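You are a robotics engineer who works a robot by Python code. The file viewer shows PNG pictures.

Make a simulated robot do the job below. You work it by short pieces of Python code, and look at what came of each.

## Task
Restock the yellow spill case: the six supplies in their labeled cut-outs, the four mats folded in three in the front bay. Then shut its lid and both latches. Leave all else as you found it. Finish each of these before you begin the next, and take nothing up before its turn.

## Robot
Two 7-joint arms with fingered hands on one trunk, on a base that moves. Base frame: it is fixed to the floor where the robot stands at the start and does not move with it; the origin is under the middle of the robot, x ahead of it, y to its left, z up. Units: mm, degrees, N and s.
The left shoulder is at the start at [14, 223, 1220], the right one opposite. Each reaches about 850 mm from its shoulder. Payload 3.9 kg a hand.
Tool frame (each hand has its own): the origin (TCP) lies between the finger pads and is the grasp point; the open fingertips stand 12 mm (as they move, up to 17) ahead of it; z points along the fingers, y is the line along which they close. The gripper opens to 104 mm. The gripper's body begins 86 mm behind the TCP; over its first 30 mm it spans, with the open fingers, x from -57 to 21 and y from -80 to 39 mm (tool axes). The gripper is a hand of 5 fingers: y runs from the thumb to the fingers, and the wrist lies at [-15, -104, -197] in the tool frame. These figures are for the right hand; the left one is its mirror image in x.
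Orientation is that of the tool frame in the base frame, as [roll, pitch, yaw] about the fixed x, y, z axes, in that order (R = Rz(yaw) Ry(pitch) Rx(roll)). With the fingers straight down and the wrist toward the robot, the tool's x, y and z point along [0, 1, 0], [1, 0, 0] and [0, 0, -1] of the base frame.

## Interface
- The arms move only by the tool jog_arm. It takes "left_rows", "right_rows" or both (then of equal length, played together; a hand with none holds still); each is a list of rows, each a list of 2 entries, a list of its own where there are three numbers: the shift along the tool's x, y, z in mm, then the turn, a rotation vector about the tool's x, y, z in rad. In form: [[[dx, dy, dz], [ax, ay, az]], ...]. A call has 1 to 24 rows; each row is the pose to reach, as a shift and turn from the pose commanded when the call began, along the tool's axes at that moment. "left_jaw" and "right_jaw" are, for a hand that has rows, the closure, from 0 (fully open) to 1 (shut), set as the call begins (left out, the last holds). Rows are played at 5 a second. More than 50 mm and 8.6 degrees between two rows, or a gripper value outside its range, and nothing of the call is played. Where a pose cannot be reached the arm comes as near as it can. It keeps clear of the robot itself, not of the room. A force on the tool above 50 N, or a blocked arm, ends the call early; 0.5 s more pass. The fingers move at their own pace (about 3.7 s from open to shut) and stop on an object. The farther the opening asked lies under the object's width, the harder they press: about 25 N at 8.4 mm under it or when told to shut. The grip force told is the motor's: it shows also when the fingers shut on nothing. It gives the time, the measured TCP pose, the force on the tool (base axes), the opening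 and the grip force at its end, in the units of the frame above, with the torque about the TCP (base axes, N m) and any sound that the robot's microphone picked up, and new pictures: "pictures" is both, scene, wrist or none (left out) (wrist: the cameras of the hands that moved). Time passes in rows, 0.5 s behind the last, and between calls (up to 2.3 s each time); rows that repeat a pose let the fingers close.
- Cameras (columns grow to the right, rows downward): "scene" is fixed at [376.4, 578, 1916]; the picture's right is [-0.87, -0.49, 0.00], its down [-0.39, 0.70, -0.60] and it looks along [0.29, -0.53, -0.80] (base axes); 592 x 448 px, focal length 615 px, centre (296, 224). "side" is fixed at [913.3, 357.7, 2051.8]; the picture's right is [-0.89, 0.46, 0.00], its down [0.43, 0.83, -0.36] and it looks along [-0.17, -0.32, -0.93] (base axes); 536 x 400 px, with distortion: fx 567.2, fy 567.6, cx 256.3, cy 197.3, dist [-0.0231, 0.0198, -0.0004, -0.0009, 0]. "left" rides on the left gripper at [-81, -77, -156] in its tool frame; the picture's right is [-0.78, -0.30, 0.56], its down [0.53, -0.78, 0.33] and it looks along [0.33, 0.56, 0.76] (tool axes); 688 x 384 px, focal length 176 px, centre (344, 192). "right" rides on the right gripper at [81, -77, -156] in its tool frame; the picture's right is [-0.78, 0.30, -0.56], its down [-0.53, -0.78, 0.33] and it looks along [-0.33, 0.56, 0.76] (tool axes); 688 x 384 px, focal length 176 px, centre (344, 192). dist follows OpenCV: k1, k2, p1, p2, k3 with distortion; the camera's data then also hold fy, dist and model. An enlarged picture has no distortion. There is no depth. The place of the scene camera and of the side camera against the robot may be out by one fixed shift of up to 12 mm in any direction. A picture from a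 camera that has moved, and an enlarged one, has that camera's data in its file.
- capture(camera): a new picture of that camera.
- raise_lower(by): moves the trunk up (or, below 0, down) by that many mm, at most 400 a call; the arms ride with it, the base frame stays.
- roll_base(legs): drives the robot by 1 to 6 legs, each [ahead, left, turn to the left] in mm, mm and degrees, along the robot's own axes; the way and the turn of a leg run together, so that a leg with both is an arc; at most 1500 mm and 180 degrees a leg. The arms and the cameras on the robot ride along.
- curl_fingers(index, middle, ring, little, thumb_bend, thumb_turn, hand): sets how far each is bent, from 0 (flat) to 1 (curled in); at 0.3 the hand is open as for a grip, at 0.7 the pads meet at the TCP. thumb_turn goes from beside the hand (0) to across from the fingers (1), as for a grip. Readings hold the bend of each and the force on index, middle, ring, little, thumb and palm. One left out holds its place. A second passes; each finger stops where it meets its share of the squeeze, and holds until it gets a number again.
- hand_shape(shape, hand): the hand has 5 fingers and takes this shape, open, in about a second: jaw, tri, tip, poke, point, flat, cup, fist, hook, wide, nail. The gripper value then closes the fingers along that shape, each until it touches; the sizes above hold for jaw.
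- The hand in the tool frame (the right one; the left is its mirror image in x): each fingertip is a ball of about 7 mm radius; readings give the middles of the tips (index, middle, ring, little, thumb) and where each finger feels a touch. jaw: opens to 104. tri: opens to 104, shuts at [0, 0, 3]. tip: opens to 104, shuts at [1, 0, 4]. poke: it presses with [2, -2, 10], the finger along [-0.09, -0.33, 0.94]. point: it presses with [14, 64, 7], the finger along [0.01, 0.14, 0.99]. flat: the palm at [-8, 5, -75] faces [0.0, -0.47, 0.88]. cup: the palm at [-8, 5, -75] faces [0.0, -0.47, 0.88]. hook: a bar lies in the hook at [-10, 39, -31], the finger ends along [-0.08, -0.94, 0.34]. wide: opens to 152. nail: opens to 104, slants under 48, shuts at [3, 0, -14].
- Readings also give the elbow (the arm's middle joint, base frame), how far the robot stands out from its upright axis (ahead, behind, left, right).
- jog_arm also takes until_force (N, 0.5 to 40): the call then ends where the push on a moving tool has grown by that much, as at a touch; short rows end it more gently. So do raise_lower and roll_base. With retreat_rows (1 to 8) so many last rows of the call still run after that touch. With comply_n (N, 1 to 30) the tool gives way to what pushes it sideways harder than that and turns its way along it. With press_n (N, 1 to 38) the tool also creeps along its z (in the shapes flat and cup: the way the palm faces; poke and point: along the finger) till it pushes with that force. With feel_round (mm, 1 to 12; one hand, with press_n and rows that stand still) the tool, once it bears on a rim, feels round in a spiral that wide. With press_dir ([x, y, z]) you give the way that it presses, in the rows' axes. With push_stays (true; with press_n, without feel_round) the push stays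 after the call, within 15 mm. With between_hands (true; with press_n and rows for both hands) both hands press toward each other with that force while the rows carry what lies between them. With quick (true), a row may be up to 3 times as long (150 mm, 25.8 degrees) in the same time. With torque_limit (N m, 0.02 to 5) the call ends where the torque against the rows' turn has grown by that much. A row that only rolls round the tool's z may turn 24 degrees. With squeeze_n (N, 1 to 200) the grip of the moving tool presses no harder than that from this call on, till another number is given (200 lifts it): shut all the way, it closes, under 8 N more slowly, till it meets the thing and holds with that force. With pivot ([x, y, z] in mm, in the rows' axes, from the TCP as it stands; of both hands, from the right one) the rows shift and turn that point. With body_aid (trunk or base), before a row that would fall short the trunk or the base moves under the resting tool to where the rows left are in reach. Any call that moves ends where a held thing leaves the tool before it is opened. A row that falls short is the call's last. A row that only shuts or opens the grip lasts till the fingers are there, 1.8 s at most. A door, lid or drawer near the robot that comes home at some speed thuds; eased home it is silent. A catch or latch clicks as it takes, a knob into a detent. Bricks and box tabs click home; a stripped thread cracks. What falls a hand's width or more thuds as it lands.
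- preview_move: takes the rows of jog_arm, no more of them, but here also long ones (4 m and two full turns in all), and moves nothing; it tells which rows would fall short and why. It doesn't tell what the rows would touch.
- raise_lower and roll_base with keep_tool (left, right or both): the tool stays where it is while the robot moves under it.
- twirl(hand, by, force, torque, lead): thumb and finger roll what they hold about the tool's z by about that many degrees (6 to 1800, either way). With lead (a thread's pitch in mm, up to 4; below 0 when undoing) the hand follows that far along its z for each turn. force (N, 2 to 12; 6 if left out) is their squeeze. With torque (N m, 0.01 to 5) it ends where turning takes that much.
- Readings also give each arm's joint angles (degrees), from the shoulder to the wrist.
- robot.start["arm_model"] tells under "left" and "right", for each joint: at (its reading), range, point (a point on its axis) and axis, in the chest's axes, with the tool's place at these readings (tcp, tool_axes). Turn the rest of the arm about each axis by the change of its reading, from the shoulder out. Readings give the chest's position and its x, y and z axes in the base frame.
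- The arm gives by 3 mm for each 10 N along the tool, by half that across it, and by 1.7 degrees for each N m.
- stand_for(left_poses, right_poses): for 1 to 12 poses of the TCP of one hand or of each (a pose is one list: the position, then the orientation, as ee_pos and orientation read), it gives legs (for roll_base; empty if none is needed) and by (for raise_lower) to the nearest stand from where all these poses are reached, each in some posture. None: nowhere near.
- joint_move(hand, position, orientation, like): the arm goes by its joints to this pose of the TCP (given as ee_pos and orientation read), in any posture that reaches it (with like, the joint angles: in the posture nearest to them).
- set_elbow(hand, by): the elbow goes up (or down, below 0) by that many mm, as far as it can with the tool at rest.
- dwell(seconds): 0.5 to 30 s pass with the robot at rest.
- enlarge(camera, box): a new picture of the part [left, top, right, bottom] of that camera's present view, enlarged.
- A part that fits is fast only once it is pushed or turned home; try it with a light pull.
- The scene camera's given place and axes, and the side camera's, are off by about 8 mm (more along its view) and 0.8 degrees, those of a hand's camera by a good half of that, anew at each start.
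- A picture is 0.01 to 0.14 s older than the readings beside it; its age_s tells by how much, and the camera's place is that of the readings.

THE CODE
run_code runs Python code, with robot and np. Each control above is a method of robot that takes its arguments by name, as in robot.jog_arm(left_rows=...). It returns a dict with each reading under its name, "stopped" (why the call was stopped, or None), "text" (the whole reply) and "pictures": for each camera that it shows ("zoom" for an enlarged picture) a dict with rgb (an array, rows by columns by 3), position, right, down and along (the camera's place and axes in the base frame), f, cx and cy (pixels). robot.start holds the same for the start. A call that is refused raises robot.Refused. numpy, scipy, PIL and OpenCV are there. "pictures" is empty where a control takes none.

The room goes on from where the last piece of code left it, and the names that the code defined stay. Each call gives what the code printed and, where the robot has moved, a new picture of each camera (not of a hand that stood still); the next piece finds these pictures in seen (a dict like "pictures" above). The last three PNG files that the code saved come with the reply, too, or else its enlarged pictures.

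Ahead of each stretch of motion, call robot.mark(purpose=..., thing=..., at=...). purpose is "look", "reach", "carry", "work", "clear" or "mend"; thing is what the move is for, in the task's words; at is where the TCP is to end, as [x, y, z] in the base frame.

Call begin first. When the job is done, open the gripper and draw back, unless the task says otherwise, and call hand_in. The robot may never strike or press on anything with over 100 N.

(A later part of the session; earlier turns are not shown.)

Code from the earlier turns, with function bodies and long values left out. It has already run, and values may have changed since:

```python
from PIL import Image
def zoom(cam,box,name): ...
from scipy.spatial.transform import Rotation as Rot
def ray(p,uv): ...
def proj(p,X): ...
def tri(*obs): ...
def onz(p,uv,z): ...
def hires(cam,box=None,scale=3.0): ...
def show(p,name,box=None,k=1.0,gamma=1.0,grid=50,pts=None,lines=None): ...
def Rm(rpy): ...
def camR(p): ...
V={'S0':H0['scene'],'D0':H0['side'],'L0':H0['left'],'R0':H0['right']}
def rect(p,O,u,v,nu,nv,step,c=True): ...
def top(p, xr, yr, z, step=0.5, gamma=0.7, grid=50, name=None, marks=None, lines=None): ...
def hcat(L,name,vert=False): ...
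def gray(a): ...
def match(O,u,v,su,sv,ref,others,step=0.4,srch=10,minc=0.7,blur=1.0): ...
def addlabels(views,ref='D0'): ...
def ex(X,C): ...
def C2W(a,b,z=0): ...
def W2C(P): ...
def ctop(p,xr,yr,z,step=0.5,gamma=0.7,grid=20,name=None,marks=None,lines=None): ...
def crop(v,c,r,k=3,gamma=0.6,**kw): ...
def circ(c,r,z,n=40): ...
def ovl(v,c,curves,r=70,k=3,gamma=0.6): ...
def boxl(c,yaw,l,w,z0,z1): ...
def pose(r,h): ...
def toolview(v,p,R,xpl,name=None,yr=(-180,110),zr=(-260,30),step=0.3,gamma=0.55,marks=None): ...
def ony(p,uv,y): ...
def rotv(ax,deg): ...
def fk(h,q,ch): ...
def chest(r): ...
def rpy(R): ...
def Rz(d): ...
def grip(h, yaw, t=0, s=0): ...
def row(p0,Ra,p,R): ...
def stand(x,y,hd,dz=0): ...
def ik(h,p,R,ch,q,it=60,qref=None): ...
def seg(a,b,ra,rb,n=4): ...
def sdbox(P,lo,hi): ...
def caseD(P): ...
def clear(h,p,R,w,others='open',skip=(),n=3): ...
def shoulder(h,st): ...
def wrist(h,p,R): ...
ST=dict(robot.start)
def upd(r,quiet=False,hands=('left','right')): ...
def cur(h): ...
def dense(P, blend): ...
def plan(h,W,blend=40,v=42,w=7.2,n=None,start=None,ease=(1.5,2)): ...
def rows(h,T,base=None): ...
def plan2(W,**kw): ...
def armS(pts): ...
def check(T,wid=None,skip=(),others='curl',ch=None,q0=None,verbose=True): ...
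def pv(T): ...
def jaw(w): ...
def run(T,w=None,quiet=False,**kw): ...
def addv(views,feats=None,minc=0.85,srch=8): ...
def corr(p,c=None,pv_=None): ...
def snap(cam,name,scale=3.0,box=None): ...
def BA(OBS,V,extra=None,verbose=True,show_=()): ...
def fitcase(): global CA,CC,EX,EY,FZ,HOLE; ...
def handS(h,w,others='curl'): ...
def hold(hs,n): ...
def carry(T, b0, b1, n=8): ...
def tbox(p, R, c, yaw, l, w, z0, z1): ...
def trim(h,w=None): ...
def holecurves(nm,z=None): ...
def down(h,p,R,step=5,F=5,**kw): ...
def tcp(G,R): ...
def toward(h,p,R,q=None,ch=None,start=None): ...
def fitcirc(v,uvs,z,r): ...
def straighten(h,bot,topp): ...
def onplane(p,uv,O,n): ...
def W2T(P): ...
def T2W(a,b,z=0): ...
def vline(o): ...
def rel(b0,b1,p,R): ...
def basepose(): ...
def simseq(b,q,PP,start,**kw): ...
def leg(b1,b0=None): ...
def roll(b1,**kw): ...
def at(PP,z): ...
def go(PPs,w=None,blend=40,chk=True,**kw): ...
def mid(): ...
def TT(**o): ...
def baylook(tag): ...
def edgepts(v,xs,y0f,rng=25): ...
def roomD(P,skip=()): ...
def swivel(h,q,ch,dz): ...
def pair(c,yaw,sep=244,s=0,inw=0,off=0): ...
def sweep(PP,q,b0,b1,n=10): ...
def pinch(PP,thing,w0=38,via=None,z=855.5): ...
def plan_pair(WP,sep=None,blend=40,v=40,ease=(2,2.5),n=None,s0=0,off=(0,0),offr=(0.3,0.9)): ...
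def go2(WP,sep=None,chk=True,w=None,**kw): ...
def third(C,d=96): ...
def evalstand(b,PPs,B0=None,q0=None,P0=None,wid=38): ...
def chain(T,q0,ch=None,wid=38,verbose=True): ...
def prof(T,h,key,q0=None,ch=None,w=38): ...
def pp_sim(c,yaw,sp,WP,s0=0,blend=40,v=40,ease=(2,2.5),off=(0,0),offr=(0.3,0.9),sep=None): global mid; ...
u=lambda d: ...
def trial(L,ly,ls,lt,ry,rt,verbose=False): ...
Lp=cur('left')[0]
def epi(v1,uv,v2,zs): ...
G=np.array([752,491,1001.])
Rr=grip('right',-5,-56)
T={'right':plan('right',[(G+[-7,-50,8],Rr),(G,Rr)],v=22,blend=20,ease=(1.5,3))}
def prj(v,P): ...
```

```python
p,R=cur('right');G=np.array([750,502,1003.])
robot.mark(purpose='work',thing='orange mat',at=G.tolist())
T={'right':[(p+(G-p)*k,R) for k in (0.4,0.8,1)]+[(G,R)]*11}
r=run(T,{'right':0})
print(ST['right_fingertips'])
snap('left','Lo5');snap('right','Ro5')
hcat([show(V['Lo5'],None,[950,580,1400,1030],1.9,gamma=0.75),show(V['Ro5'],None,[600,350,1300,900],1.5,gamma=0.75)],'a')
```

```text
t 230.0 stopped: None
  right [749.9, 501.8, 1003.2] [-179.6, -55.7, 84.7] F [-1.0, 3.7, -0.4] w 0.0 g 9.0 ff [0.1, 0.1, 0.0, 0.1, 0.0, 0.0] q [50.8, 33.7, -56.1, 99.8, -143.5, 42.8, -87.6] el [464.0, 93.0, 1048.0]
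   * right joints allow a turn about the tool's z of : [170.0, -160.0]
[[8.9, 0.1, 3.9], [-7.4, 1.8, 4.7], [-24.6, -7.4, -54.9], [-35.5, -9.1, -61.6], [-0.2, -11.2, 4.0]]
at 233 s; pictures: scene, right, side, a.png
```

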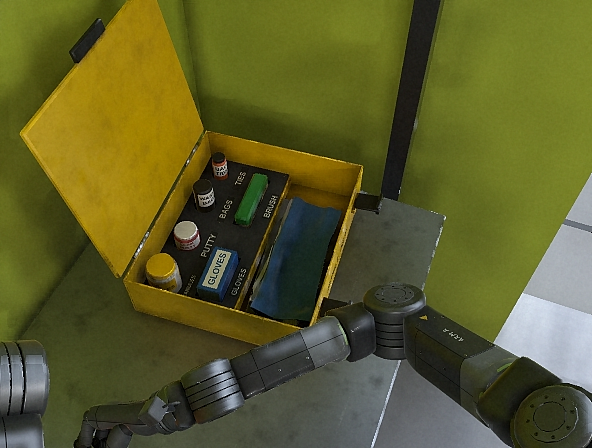

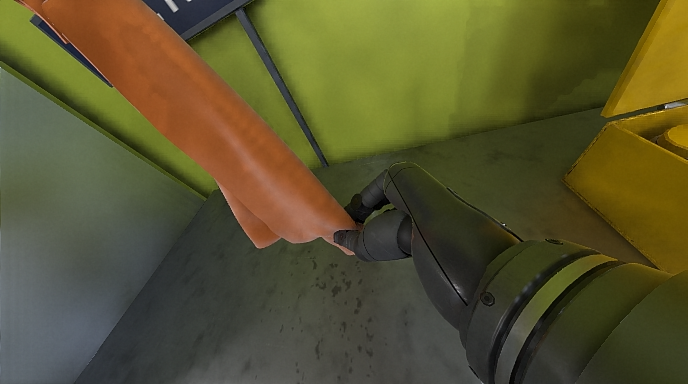

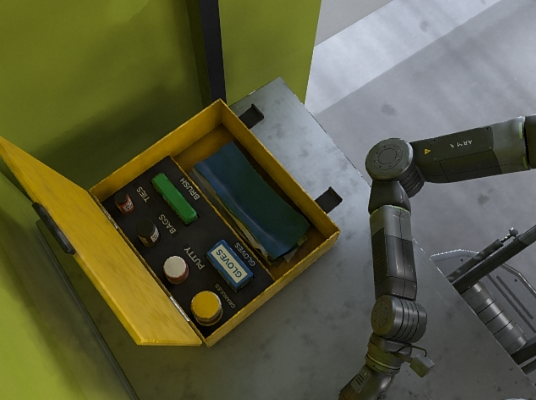

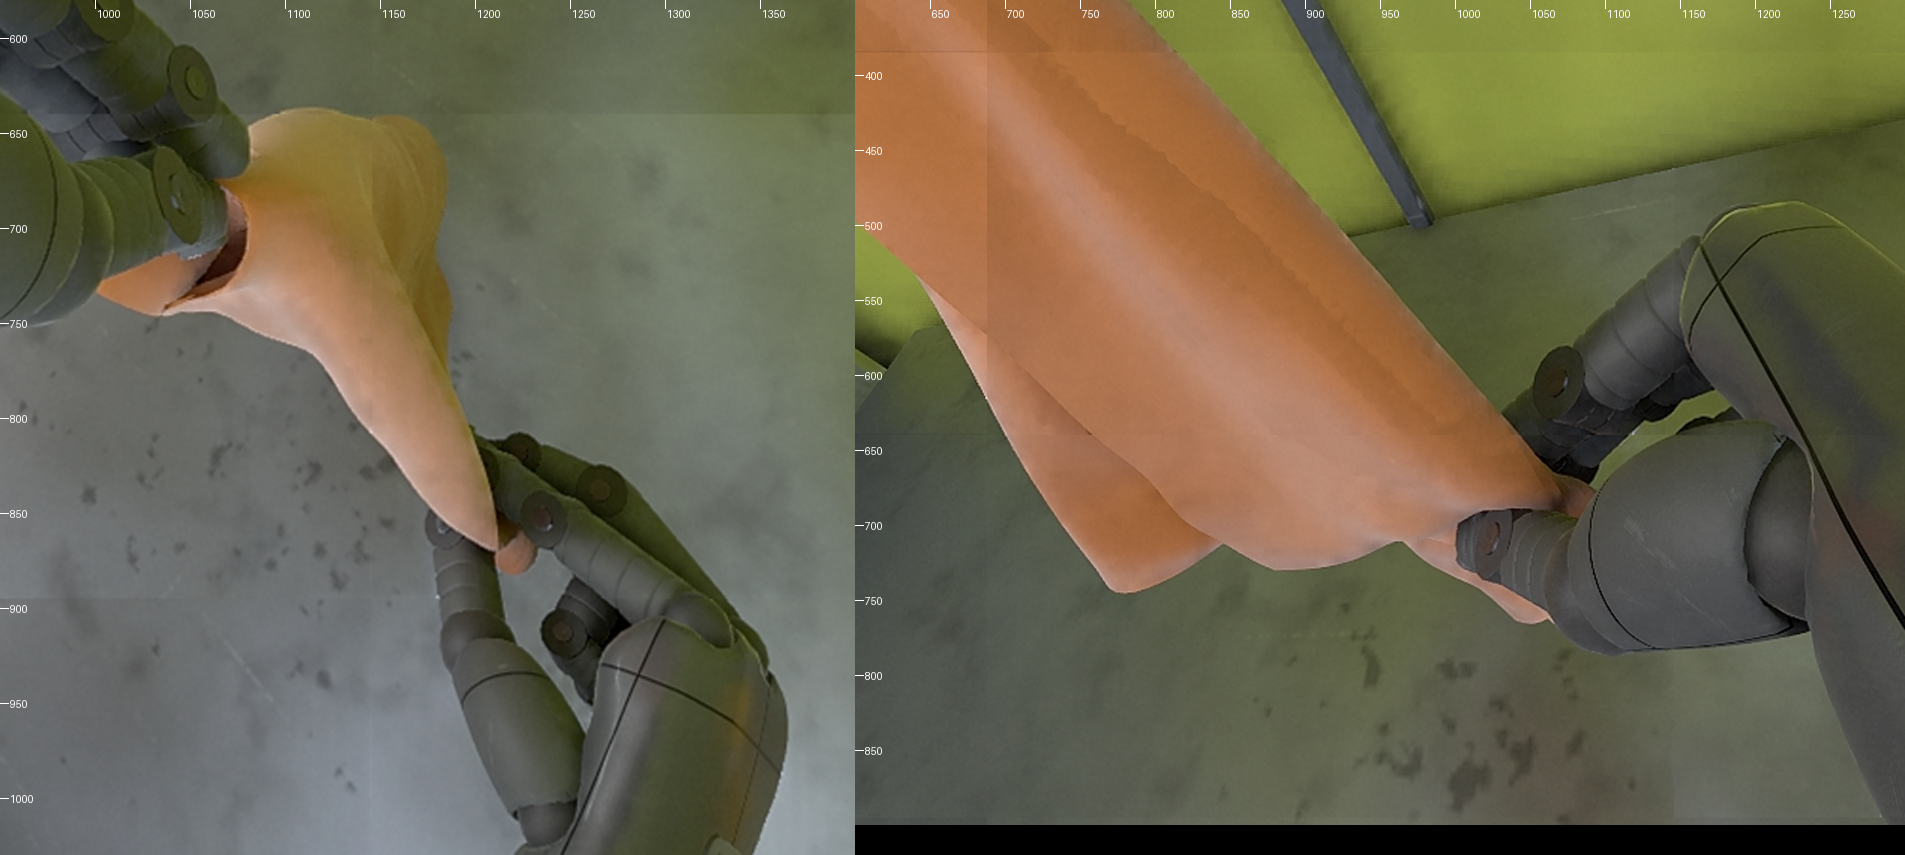

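```python
from scipy.spatial.transform import Slerp
def swing(P1,n=18,bump=(0,0,0)):
    P0={h:cur(h) for h in P1};c0=(P0['left'][0]+P0['right'][0])/2;c1=(P1['left'][0]+P1['right'][0])/2
    d0=P0['left'][0]-P0['right'][0];d1=P1['left'][0]-P1['right'][0];l0,l1=np.linalg.norm(d0),np.linalg.norm(d1)
    ax=np.cross(d0,d1);an=np.arctan2(np.linalg.norm(ax),d0@d1);ax/=np.linalg.norm(ax)
    S={h:Slerp([0,1],Rot.from_matrix([P0[h][1],P1[h][1]])) for h in P1};T={h:[] for h in P1}
    for i in range(1,n+1):
        u=i/n;u=0.35*u+0.65*u*u*(3-2*u)
        d=Rot.from_rotvec(ax*an*u).apply(d0/l0)*(l0+(l1-l0)*u);c=c0+(c1-c0)*u+np.array(bump)*np.sin(np.pi*u)
        T['left'].append((c+d/2,S['left'](u).as_matrix()));T['right'].append((c-d/2,S['right'](u).as_matrix()))
    return T
P1=pair([845,590,1135],20,242,-18,off=-10)
T=swing(P1,16);q=check(T,{'left':3,'right':3});pv(T)
WPo=[(np.array([845,590,1098.]),20,-18),(np.array([795,572,1050.]),20,-12),(np.array([650,520,905.]),20,0),(np.array([600,502,866.]),20,0)]
T2=pp_sim([845,590,1135],20,242,WPo,s0=-18,off=(-10,-10),v=26,blend=30)
q2=check(T2,{'left':3,'right':3},q0=q)
```

```text
left n 16 ikerr 0.1 q [106.  37. -99.  89.  53. -61.  67.] elbow [ 412.  886. 1287.] [((183, 15), 'bwall'), ((203, 15), 'panel'), ((280, 15), 'table'), ((345, 0), 'lid'), ((466, 0), 'lw')]
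right n 16 ikerr 0.1 q [  89.   16.  -73.   66. -139.   66. -131.] elbow [ 550.  202. 1217.] [((81, 0), 'latchL'), ((88, 0), 'front'), ((88, 0), 'lw'), ((129, 15), 'bwall'), ((144, 0), 'table')]
arm-arm 25
preview: ['every row is in reach']
left n 17 ikerr 0.1 q [  81.   38. -112.  124.   29.  -78.  105.] elbow [ 408.  894. 1166.] [((12, 16), 'table'), ((182, 9), 'panel'), ((183, 0), 'bwall'), ((380, 16), 'front'), ((380, 16), 'lw')]
right n 17 ikerr 0.1 q [  60.   41.  -84.  114. -152.   76. -104.] elbow [ 472.   62. 1089.] [((12, 16), 'table'), ((110, 16), 'latchL'), ((112, 16), 'front'), ((112, 16), 'lw'), ((129, 0), 'bwall')]
arm-arm 27
at 233 s; pictures: scene, side
```

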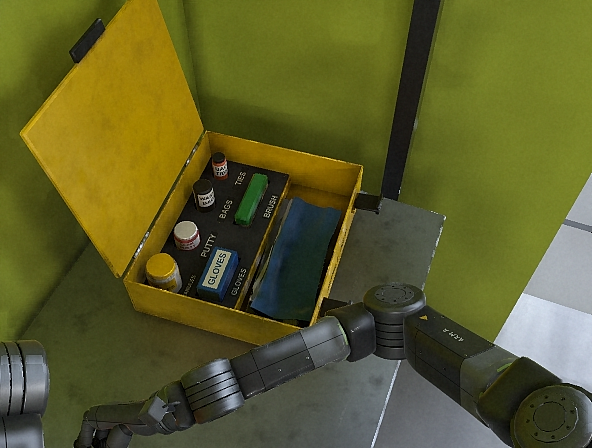

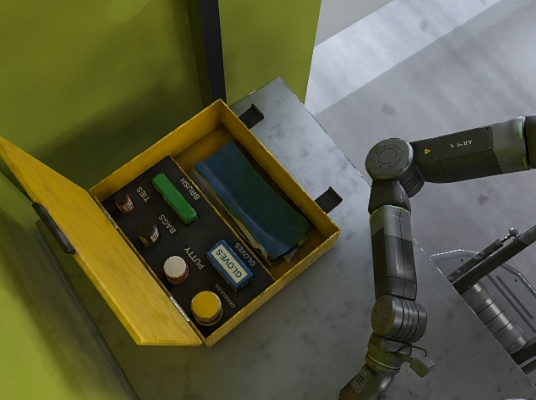

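```python
robot.mark(purpose='work',thing='orange mat',at=[845,590,1135])
r=run(T,{'left':0,'right':0})
snap('left','Lo6');snap('right','Ro6')
hcat([show(V['Lo6'],None,[850,0,2064,1152],0.7,gamma=0.65),show(V['Ro6'],None,[0,0,1214,1152],0.7,gamma=0.65)],'a')
```

```text
t 237.4 stopped: None
  left [803.4, 703.4, 1135.1] [162.1, 0.4, 100.3] F [0.1, -0.3, -0.8] w 0.0 g 25.4 ff [0.0, 0.0, 0.0, 0.0, 0.0, 0.0] q [105.7, 36.8, -99.1, 89.1, 52.6, -61.6, 68.0] el [410.0, 887.0, 1287.0]
  right [886.0, 476.0, 1135.2] [162.0, -0.2, 99.8] F [-1.1, 0.9, -0.3] w 0.0 g 25.2 ff [0.0, 0.0, 0.1, 0.0, 0.0, 0.0] q [89.5, 16.1, -73.1, 66.8, -138.4, 66.3, -129.7] el [548.0, 199.0, 1219.0]
   * left joints allow a turn about the tool's z of : [110.0, -110.0]
   * right joints allow a turn about the tool's z of : [70.0, -30.0]
at 242 s; pictures: scene, right, left, side, a.png
```

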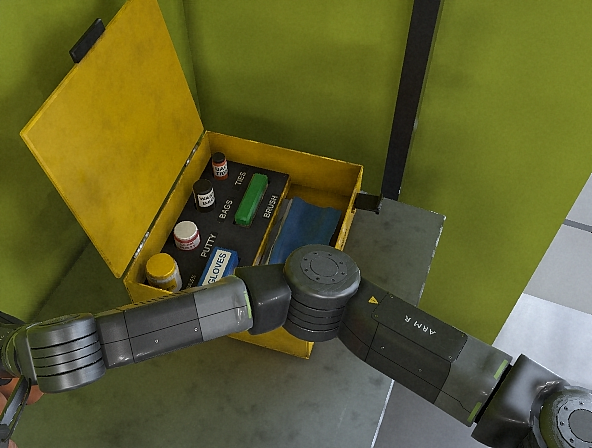

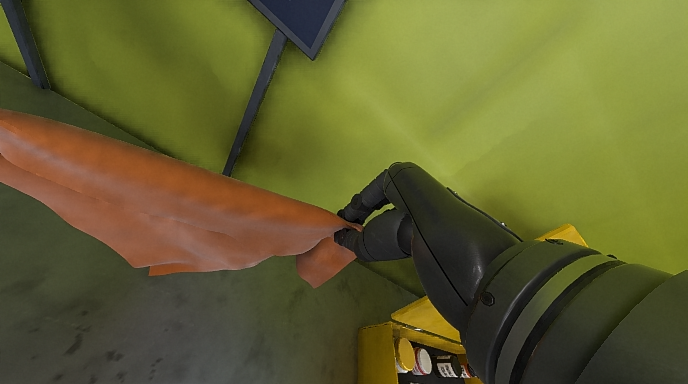

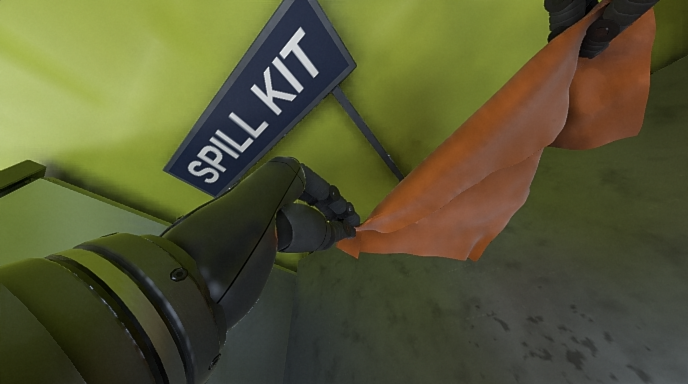

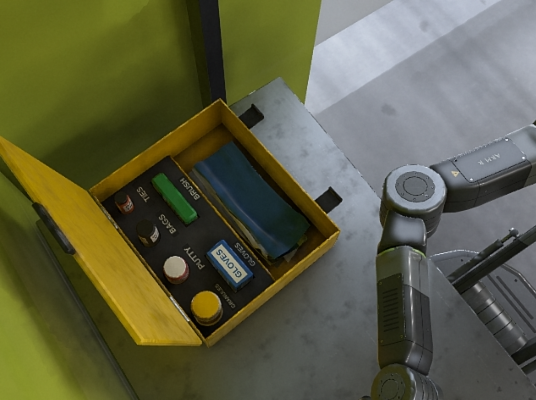

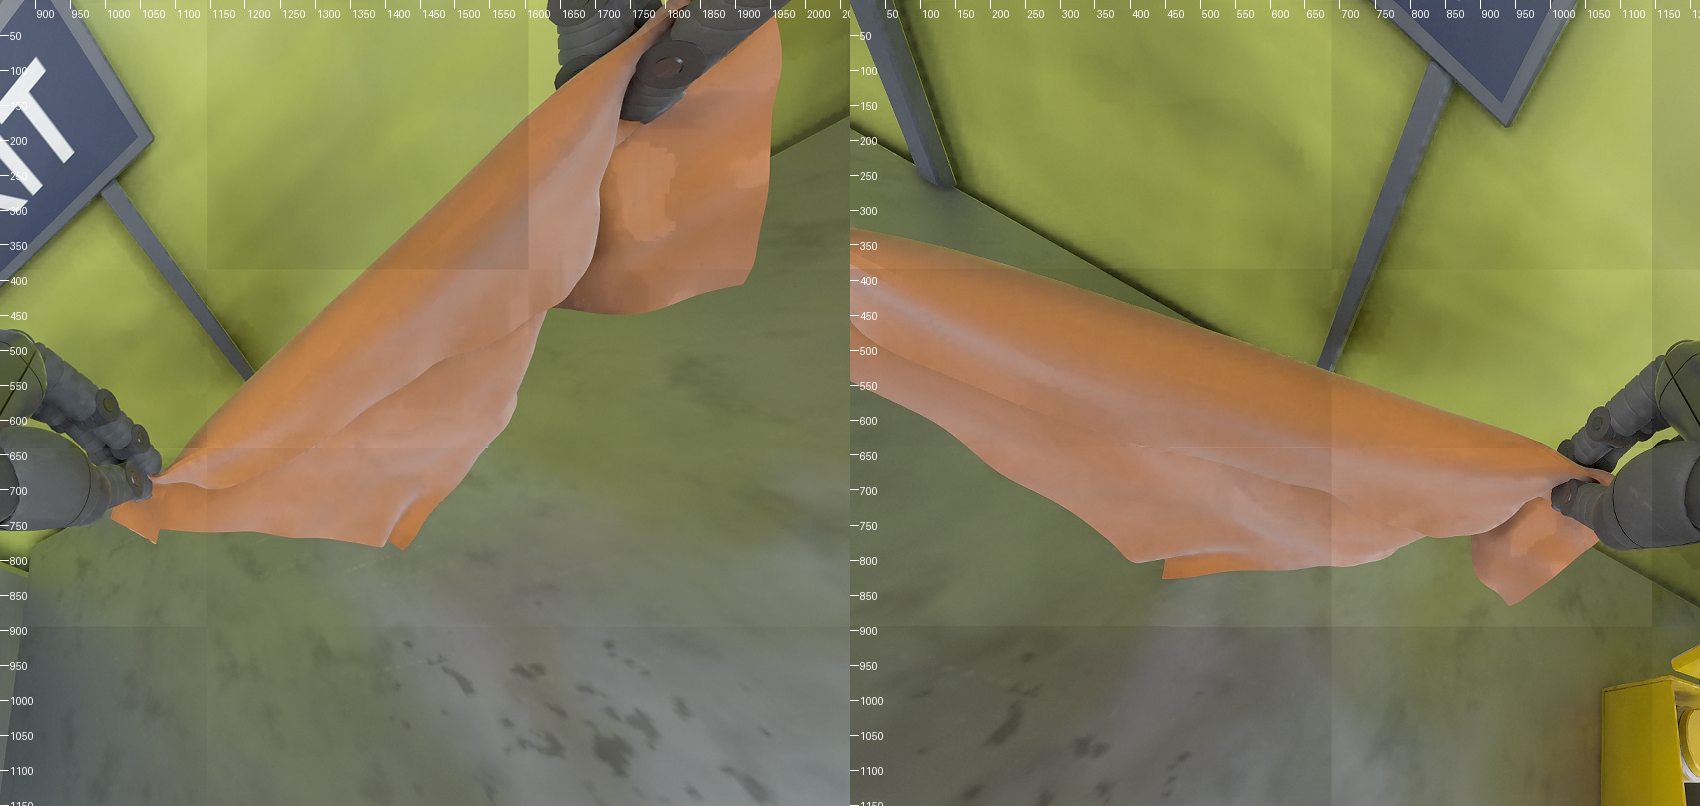

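```python
c,yaw,sp=mid();Rb=Rz(yaw)
for n,l,r_ in [('D',(1426,784),(447,826)),('Dk',(1398,780),(408,803)),('C',(1913,406),(943,864)),('B',(1643,436),(829,766))]:
    o=TT(Lo6=l,Ro6=r_);print(n,o[0],o[2],((np.array(o[0])-c)@Rb).round(0))
ims=[]
for v in ['Lo6','Ro6']:
    im=rect(V[v],c+[0,0,-130],-Rb[:,1],np.array([0,0,-1.]),900,700,0.5);ims.append(Image.fromarray((255*(im/255.)**0.7).astype(np.uint8)))
hcat(ims,'a')
```

```text
D [821.7, 617.2, 908.0] [0.3, 0.3] [ -12.   34. -227.]
Dk [816.0, 626.9, 938.2] [0.1, 0.1] [ -14.   45. -197.]
C [886.1, 419.6, 990.0] [0.3, 0.3] [ -19. -174. -145.]
B [855.5, 510.9, 1067.9] [0.4, 0.4] [-17. -78. -67.]
at 242 s; pictures: a.png
```

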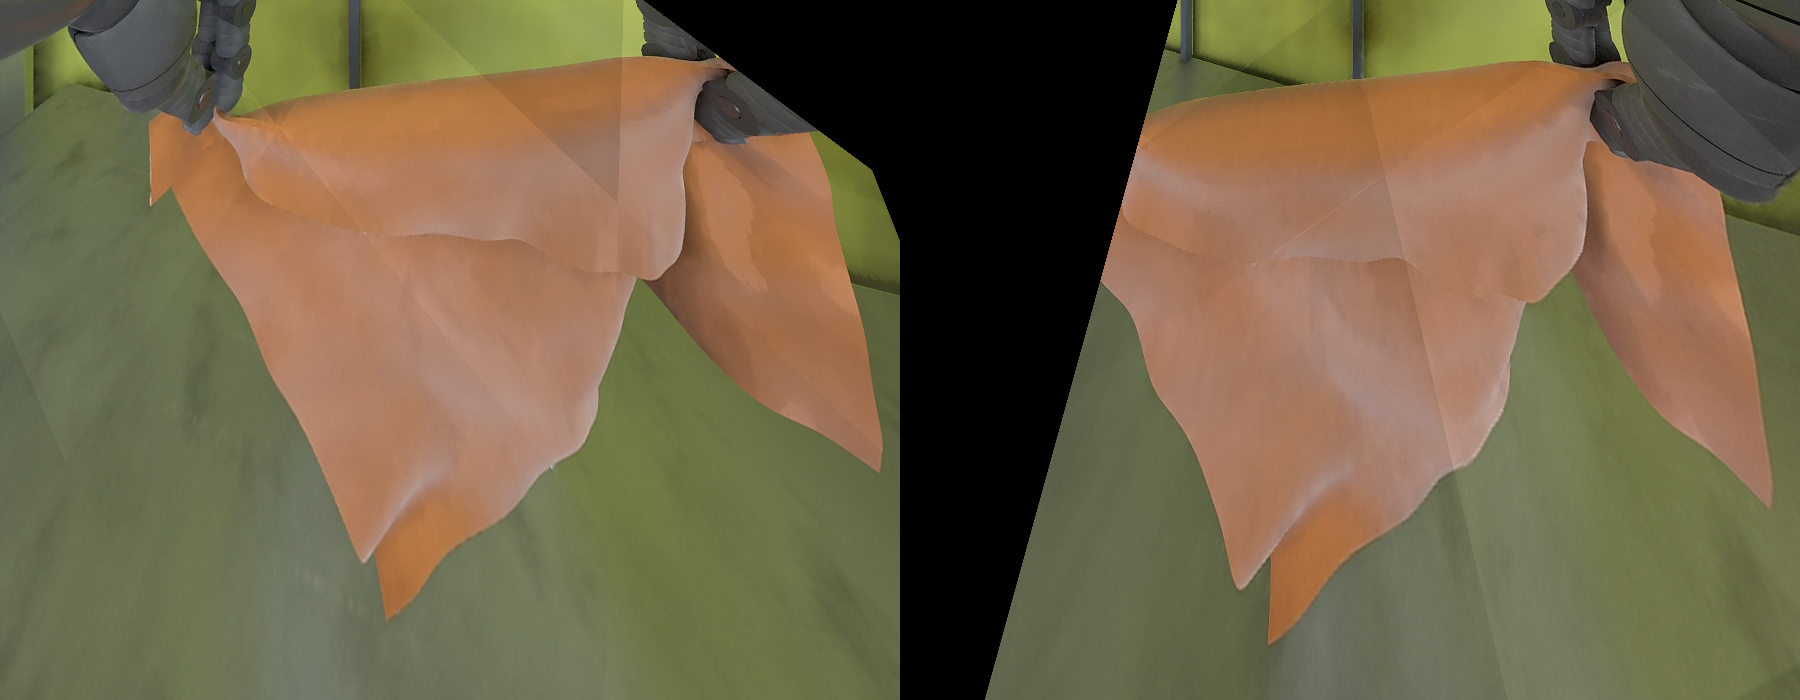

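```python
robot.mark(purpose='work',thing='orange mat',at=[600,502,866])
WPo=[(np.array([845,590,1072.]),20,-18),(np.array([800,574,1030.]),20,-10),(np.array([690,534,945.]),20,10),(np.array([622,509,920.]),20,22),(np.array([603,502,868.]),20,22)]
T=plan_pair(WPo,252,s0=-18,off=(-10,-10),v=24,blend=22)
check(T,{'left':3,'right':3});r=pv(T)
if 'every row' in r['text']:
    r=run(T)
    snap('left','Lo7');snap('right','Ro7')
    hcat([top(V['Lo7'],(480,920),(280,720),845,0.55),top(V['Ro7'],(480,920),(280,720),845,0.55)],'a')
```

```text
left n 19 ikerr 0.2 q [  86.   37. -109.  111.   62.  -69.   85.] elbow [ 416.  892. 1190.] [((12, 18), 'table'), ((183, 0), 'bwall'), ((189, 8), 'panel'), ((386, 18), 'lw'), ((389, 18), 'front')]
right n 19 ikerr 0.1 q [  66.   36.  -80.   98. -123.   81. -121.] elbow [ 496.   91. 1106.] [((12, 18), 'table'), ((111, 18), 'front'), ((111, 18), 'lw'), ((118, 18), 'latchL'), ((128, 1), 'bwall')]
arm-arm 30
preview: ['every row is in reach']
t 245.8 stopped: None
  left [558.6, 620.4, 867.7] [-158.0, 0.1, 99.6] F [1.4, -1.9, -0.7] w 0.0 g 24.7 ff [0.0, 0.0, 0.0, 0.0, 0.0, 0.0] q [85.8, 37.7, -108.4, 111.5, 62.2, -69.4, 84.4] el [413.0, 892.0, 1190.0]
  right [646.1, 383.2, 866.7] [-158.0, -0.2, 100.0] F [-0.1, 2.5, 0.0] w 0.0 g 25.3 ff [0.0, 0.0, 0.0, 0.1, 0.0, 0.0] q [66.1, 35.6, -80.0, 98.3, -123.2, 80.2, -120.5] el [495.0, 90.0, 1107.0]
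   * left joints allow a turn about the tool's z of : [210.0, -120.0]
   * right joints allow a turn about the tool's z of : [130.0, -40.0]
at 246 s; pictures: scene, right, left, side, a.png
```

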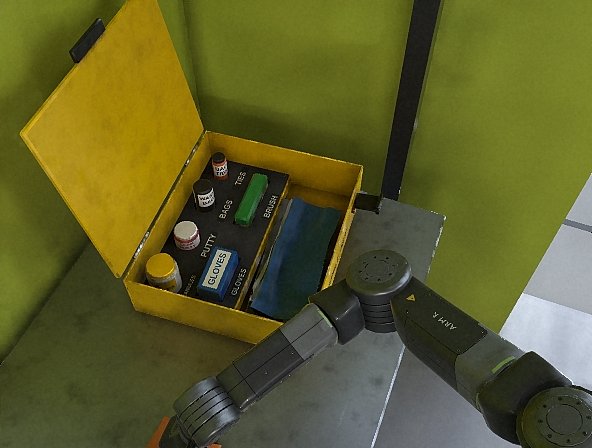

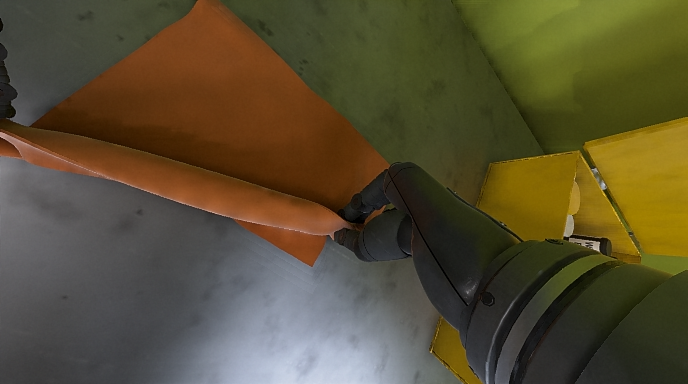

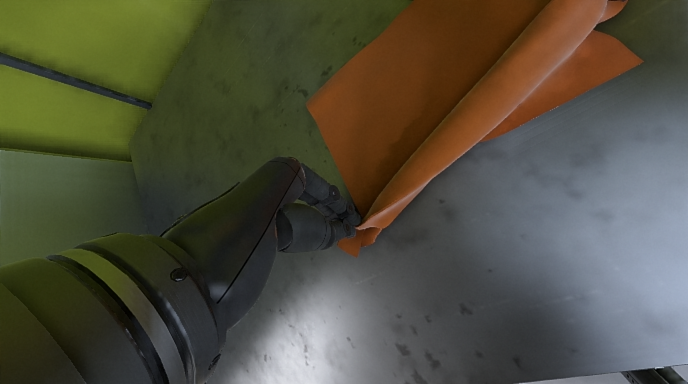

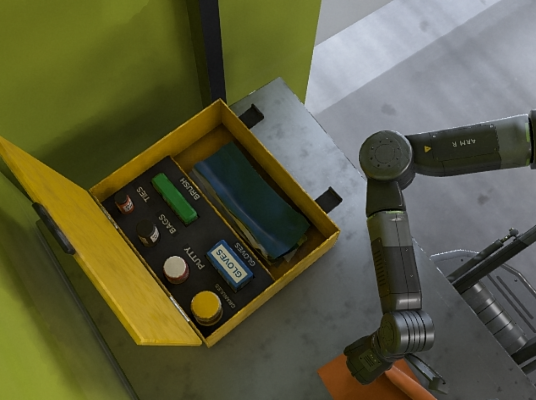

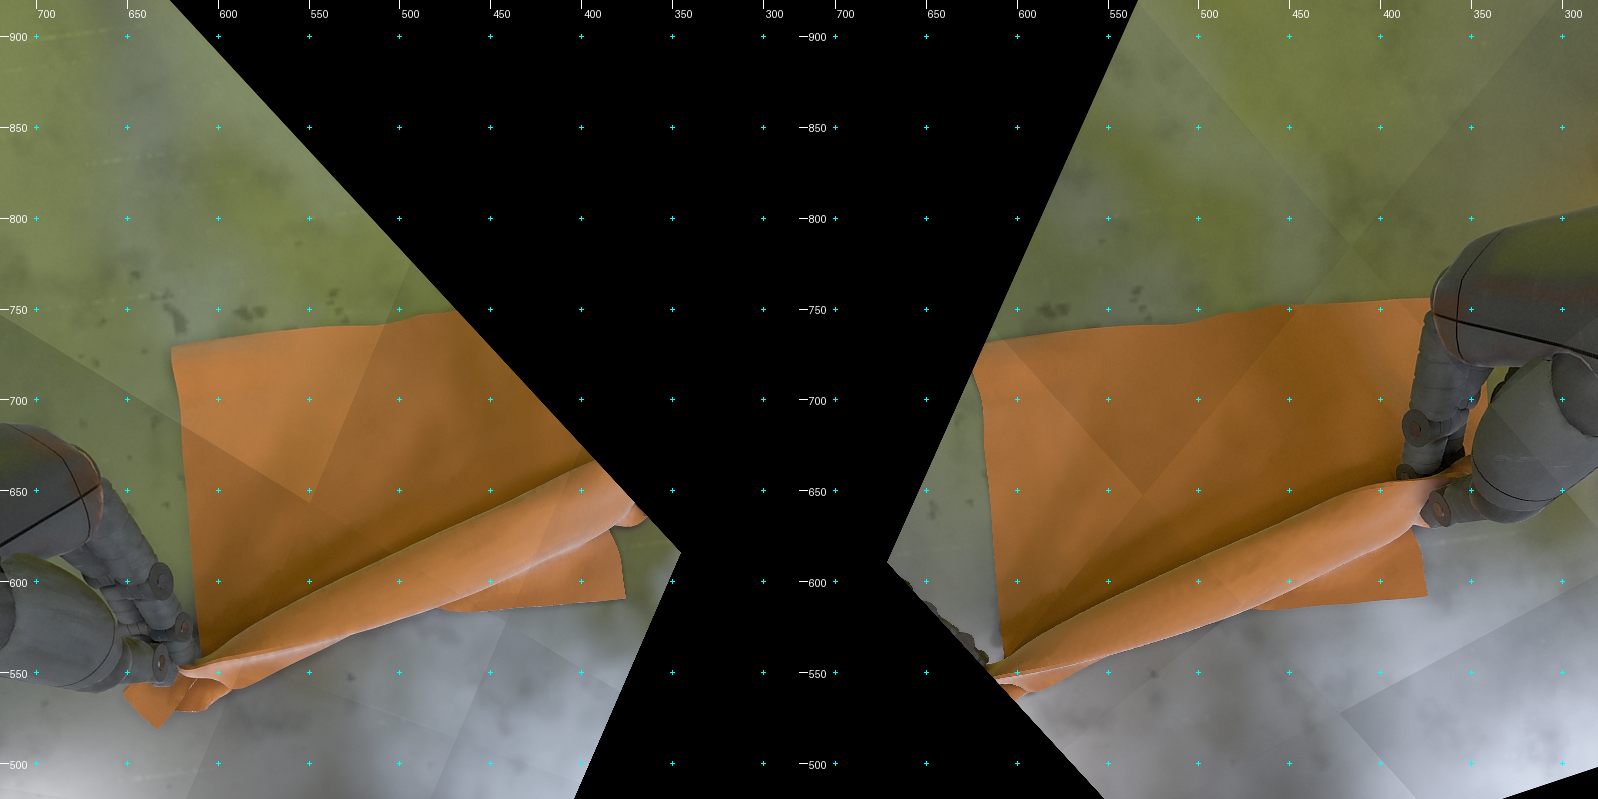

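```python
T=plan_pair([(np.array([569,494,865.]),19,20)],252,s0=22,off=(-10,-10),v=12,ease=(1.5,1.5))
r=run(T)
robot.mark(purpose='clear',thing='orange mat',at=[600,490,950])
T={h:[(cur(h)[0]+np.array([0,0,dz]),cur(h)[1]) for dz in (1,2,4,6)] for h in('left','right')}
r=run(T,{'left':30,'right':30})
T=plan_pair([(np.array([566,493,900.]),18,16),(np.array([610,486,945.]),7,0)],244,s0=20,off=(-10,0),v=22,blend=20,ease=(2,2))
check(T,{'left':38,'right':38})
r=run(T,{'left':38,'right':38})
snap('left','Lo8');snap('right','Ro8');snap('side','Do8',3.0,[236,200,536,400])
hcat([top(V['Lo8'],(420,820),(280,700),844,0.5),top(V['Ro8'],(420,820),(280,700),844,0.5)],'a')
```

```text
t 247.2 stopped: None
  left [528.7, 613.6, 864.9] [-160.0, -0.4, 99.3] F [1.2, -2.0, -0.6] w 0.0 g 25.0 ff [0.1, 0.0, 0.0, 0.1, 0.0, 0.1] q [85.2, 38.3, -110.3, 118.5, 56.2, -71.6, 91.6] el [410.0, 895.0, 1188.0]
  right [610.3, 374.3, 865.3] [-160.0, 0.2, 99.1] F [0.1, 3.5, -0.5] w 0.0 g 25.1 ff [0.0, 0.1, 0.0, 0.0, 0.0, 0.0] q [64.0, 39.6, -81.2, 108.3, -127.7, 81.4, -113.3] el [482.0, 69.0, 1104.0]
   * left joints allow a turn about the tool's z of : [230.0, -130.0]
   * right joints allow a turn about the tool's z of : [310.0, -40.0]
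t 249.7 stopped: None
  left [529.2, 614.5, 870.5] [-159.9, -0.5, 99.2] F [0.1, 0.8, -1.0] w 29.9 g 0.1 ff [0.0, 0.0, 0.1, 0.1, 0.0, 0.1] q [85.8, 38.6, -109.8, 118.8, 57.1, -72.0, 91.1] el [409.0, 896.0, 1191.0]
  right [610.8, 374.5, 871.2] [-159.9, 0.2, 99.1] F [0.9, 0.2, -0.3] w 29.2 g 0.1 ff [0.1, 0.0, 0.0, 0.0, 0.0, 0.1] q [64.6, 39.6, -80.9, 108.5, -127.0, 82.0, -113.4] el [483.0, 69.0, 1107.0]
   * left joints allow a turn about the tool's z of : [230.0, -130.0]
   * right joints allow a turn about the tool's z of : [300.0, -40.0]
left n 8 ikerr 0.1 q [  92.   38. -108.  123.   43.  -76.   96.] elbow [ 415.  892. 1221.] [((16, 0), 'table'), ((191, 1), 'panel'), ((384, 7), 'bwall'), ((388, 0), 'front'), ((388, 0), 'lw')]
right n 8 ikerr 0.1 q [  68.   46.  -80.  125. -143.   85. -103.] elbow [ 471.   39. 1129.] [((16, 0), 'table'), ((123, 0), 'front'), ((123, 0), 'latchL'), ((123, 0), 'lw'), ((198, 0), 'foam')]
arm-arm 20
t 251.8 stopped: None
  left [595.9, 606.7, 945.1] [179.8, 0.4, 97.1] F [0.2, 0.6, -0.6] w 36.7 g 0.0 ff [0.0, 0.1, 0.0, 0.0, 0.1, 0.0] q [92.0, 38.0, -107.0, 123.2, 43.3, -76.3, 95.9] el [414.0, 894.0, 1219.0]
  right [625.3, 365.0, 944.8] [179.6, -0.1, 97.1] F [0.0, -0.1, -0.4] w 36.0 g 0.0 ff [0.0, 0.1, 0.0, 0.0, 0.1, 0.0] q [67.6, 46.3, -79.5, 125.3, -143.1, 85.0, -102.7] el [470.0, 38.0, 1128.0]
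   * left joints allow a turn about the tool's z of : [60.0, -90.0]
   * right joints allow a turn about the tool's z of : [290.0, -50.0]
at 252 s; pictures: scene, right, left, side, a.png
```

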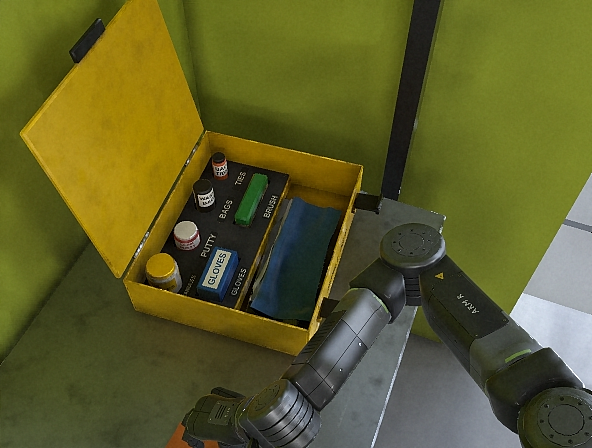

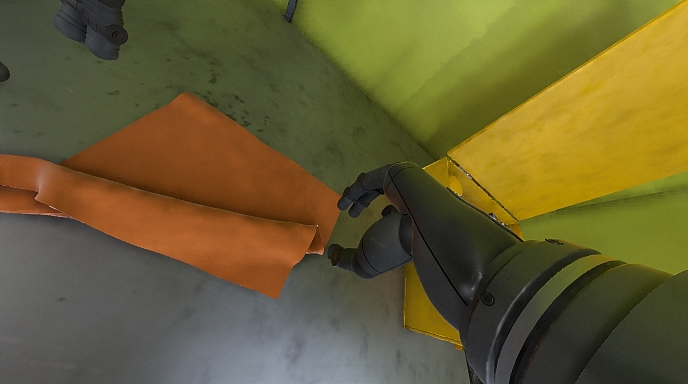

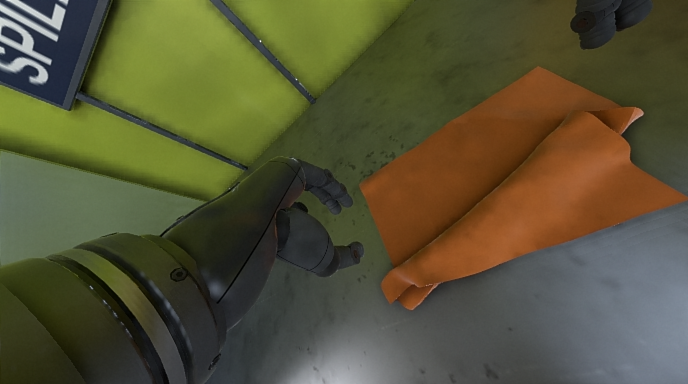

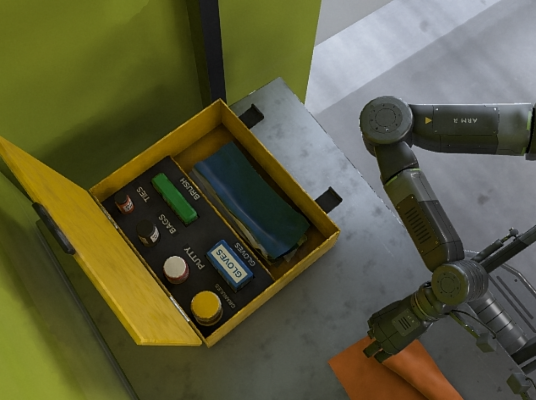

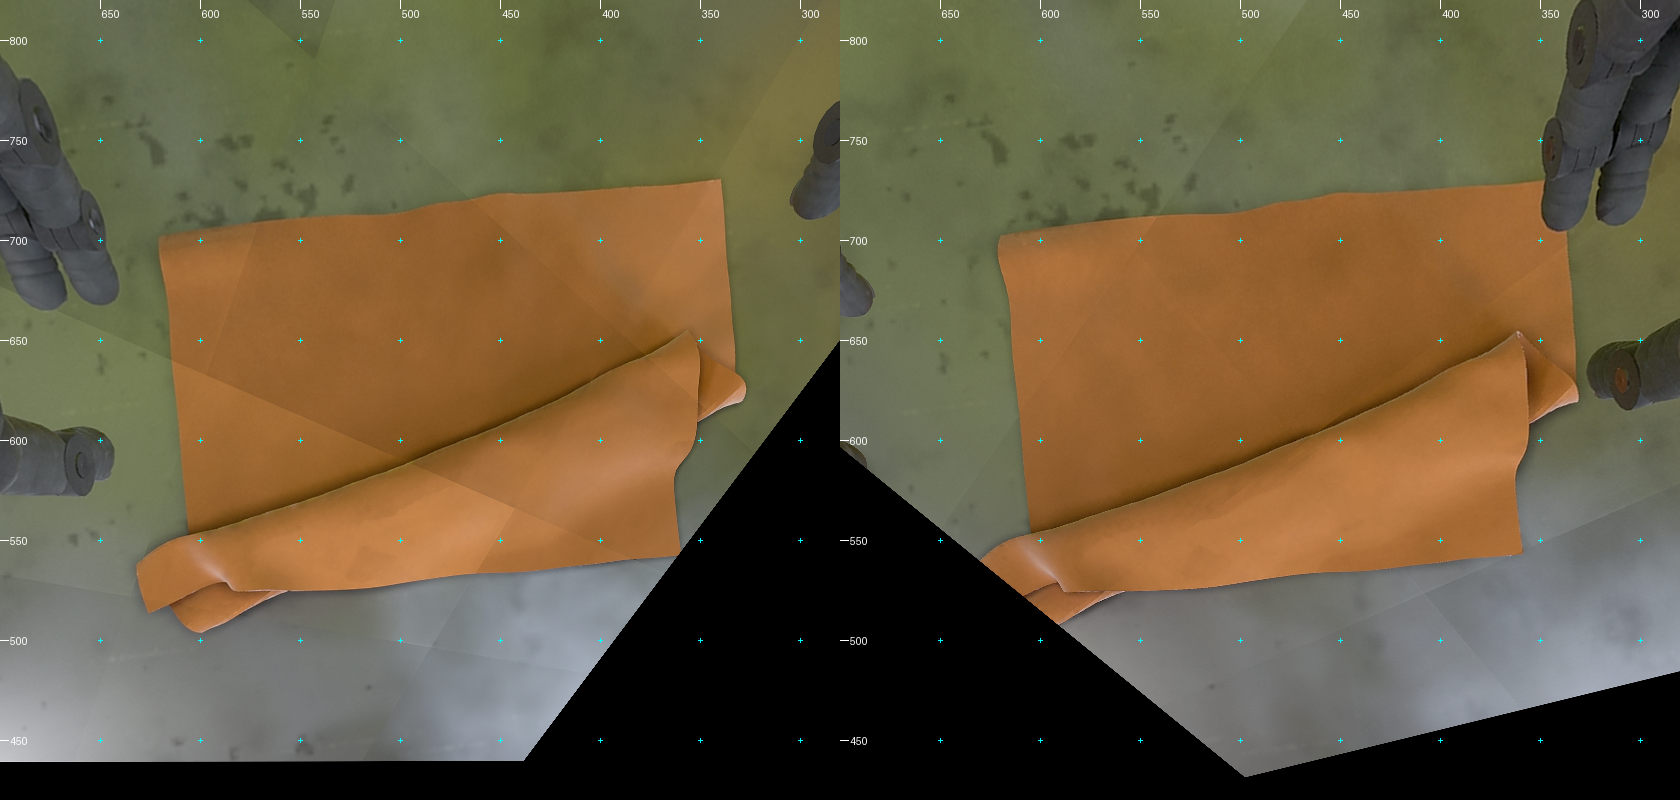

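```python
Rs=grip('right',6,0,25);p0=np.array([541,383,866.5]);dv=-u(6)
robot.mark(purpose='mend',thing='orange mat',at=(p0+dv*104).tolist())
T={'right':plan('right',[(p0+[8,-2,36],Rs),(p0,Rs)],v=26,blend=20,ease=(1.5,3))}
q=check(T,{'right':38},);pv(T)
T2={'right':[(p0+[0,0,-2]+dv*d,Rs) for d in (0,0,6,16,28,41,54,67,80,92,100,104)]}
check(T2,{'right':38},q0=q)
r=run(T)
if not r['stopped']:
    r=run(T2,press_n=3,press_dir=(Rs.T@np.array([0,0,-1.])).round(3).tolist())
snap('left','Lo9');snap('right','Ro9')
hcat([top(V['Lo9'],(400,800),(280,700),844,0.5),top(V['Ro9'],(400,800),(280,700),844,0.5)],'a')
```

```text
right n 8 ikerr 0.0 q [  62.   40.  -82.  118. -126.   88. -103.] elbow [ 477.   69. 1094.] [((2, 7), 'table'), ((112, 7), 'latchL'), ((120, 7), 'front'), ((120, 7), 'lw'), ((213, 0), 'foam')]
arm-arm 3
preview: ['every row is in reach']
right n 12 ikerr 0.2 q [  56.   42.  -86.  136. -134.   95.  -88.] elbow [ 457.   55. 1075.] [((0, 0), 'table'), ((106, 11), 'latchL'), ((119, 0), 'front'), ((119, 0), 'lw'), ((230, 1), 'foam')]
arm-arm 23
t 253.7 stopped: None
  right [540.6, 383.1, 866.3] [-154.9, 0.2, 95.8] F [1.2, 0.3, -0.4] w 36.0 g 0.0 ff [0.0, 0.1, 0.0, 0.0, 0.1, 0.0] q [62.0, 39.5, -81.9, 117.9, -126.0, 88.5, -102.3] el [478.0, 69.0, 1094.0]
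   * right joints allow a turn about the tool's z of : [300.0, -50.0]
t 256.7 stopped: None
  right [438.2, 372.4, 863.5] [-155.2, 0.0, 95.8] F [1.9, 0.5, 3.3] w 36.7 g 0.0 ff [0.0, 0.0, 0.1, 0.0, 0.0, 0.0] q [56.3, 42.2, -86.6, 136.2, -134.2, 94.8, -87.9] el [457.0, 55.1, 1075.0]
   * right joints allow a turn about the tool's z of : [280.0, -60.0]
at 257 s; pictures: scene, right, side, a.png
```

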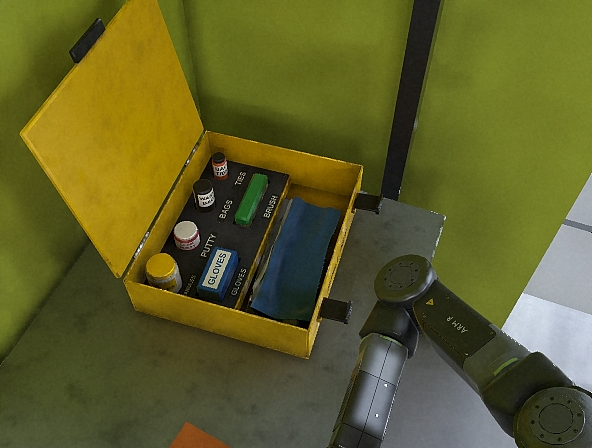

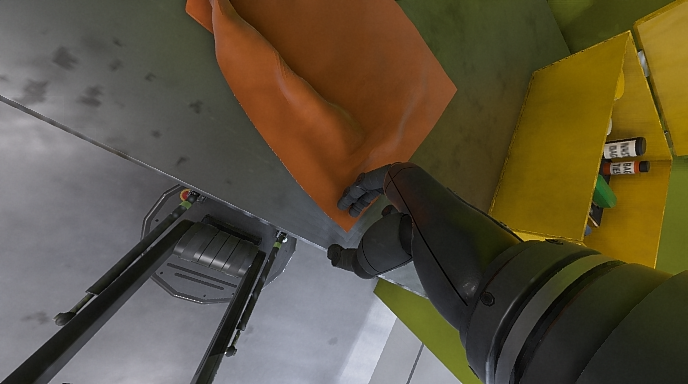

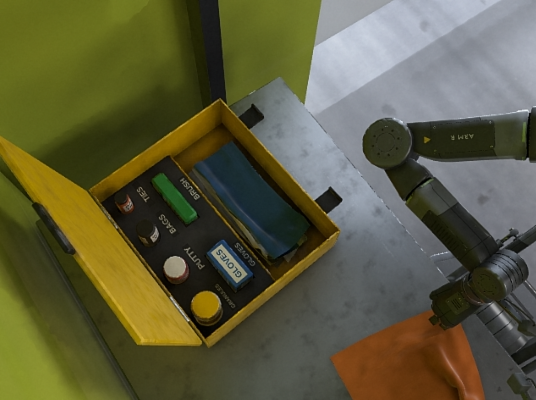

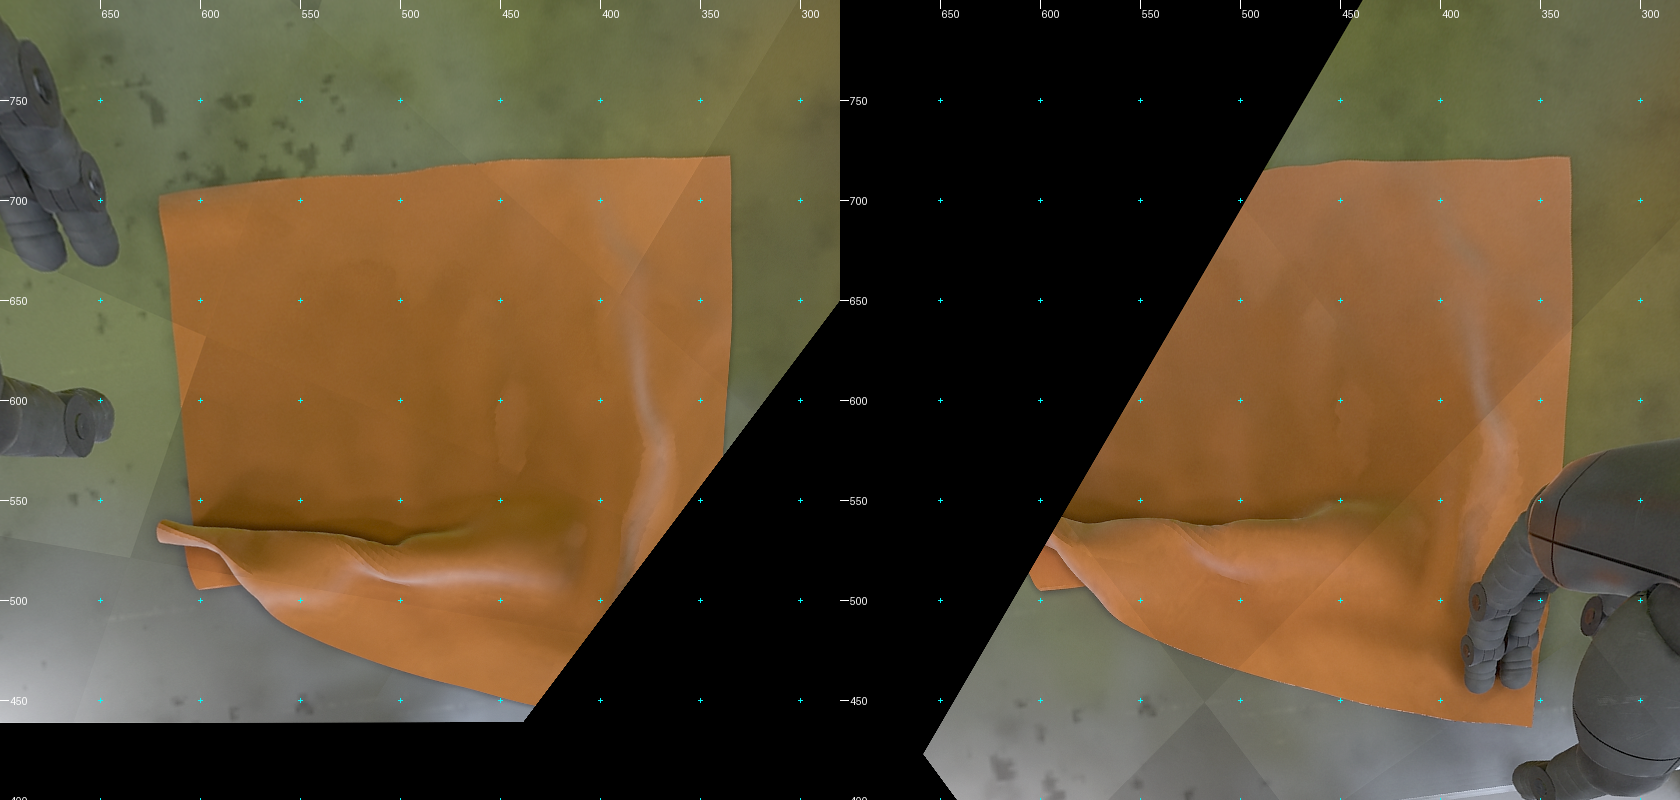

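```python
oc=np.array([619.5,472.5,0]);PO=pair(oc,4.3,240)
via={'left':(np.array([603,606,935.]),grip('left',5)),'right':(np.array([462,352,905.]),grip('right',5,0,20))}
T=plan2({h:[via[h],at(PO,905)[h],at(PO,855.5)[h]] for h in PO},v=36,ease=(1.5,3),blend=35)
check(T,{'left':38,'right':38});r=pv(T)
```

```text
left n 10 ikerr 0.1 q [  82.   33. -112.  112.   32.  -69.   97.] elbow [ 428.  869. 1168.] [((2, 9), 'table'), ((198, 0), 'panel'), ((353, 9), 'front'), ((353, 9), 'lw'), ((371, 9), 'bwall')]
right n 10 ikerr 0.1 q [  59.   46.  -86.  118. -155.   76.  -98.] elbow [ 454.   38. 1093.] [((2, 9), 'table'), ((113, 9), 'latchL'), ((115, 9), 'front'), ((115, 9), 'lw'), ((172, 9), 'foam')]
arm-arm 16
preview: ['every row is in reach']
at 257 s; pictures: scene, side
```

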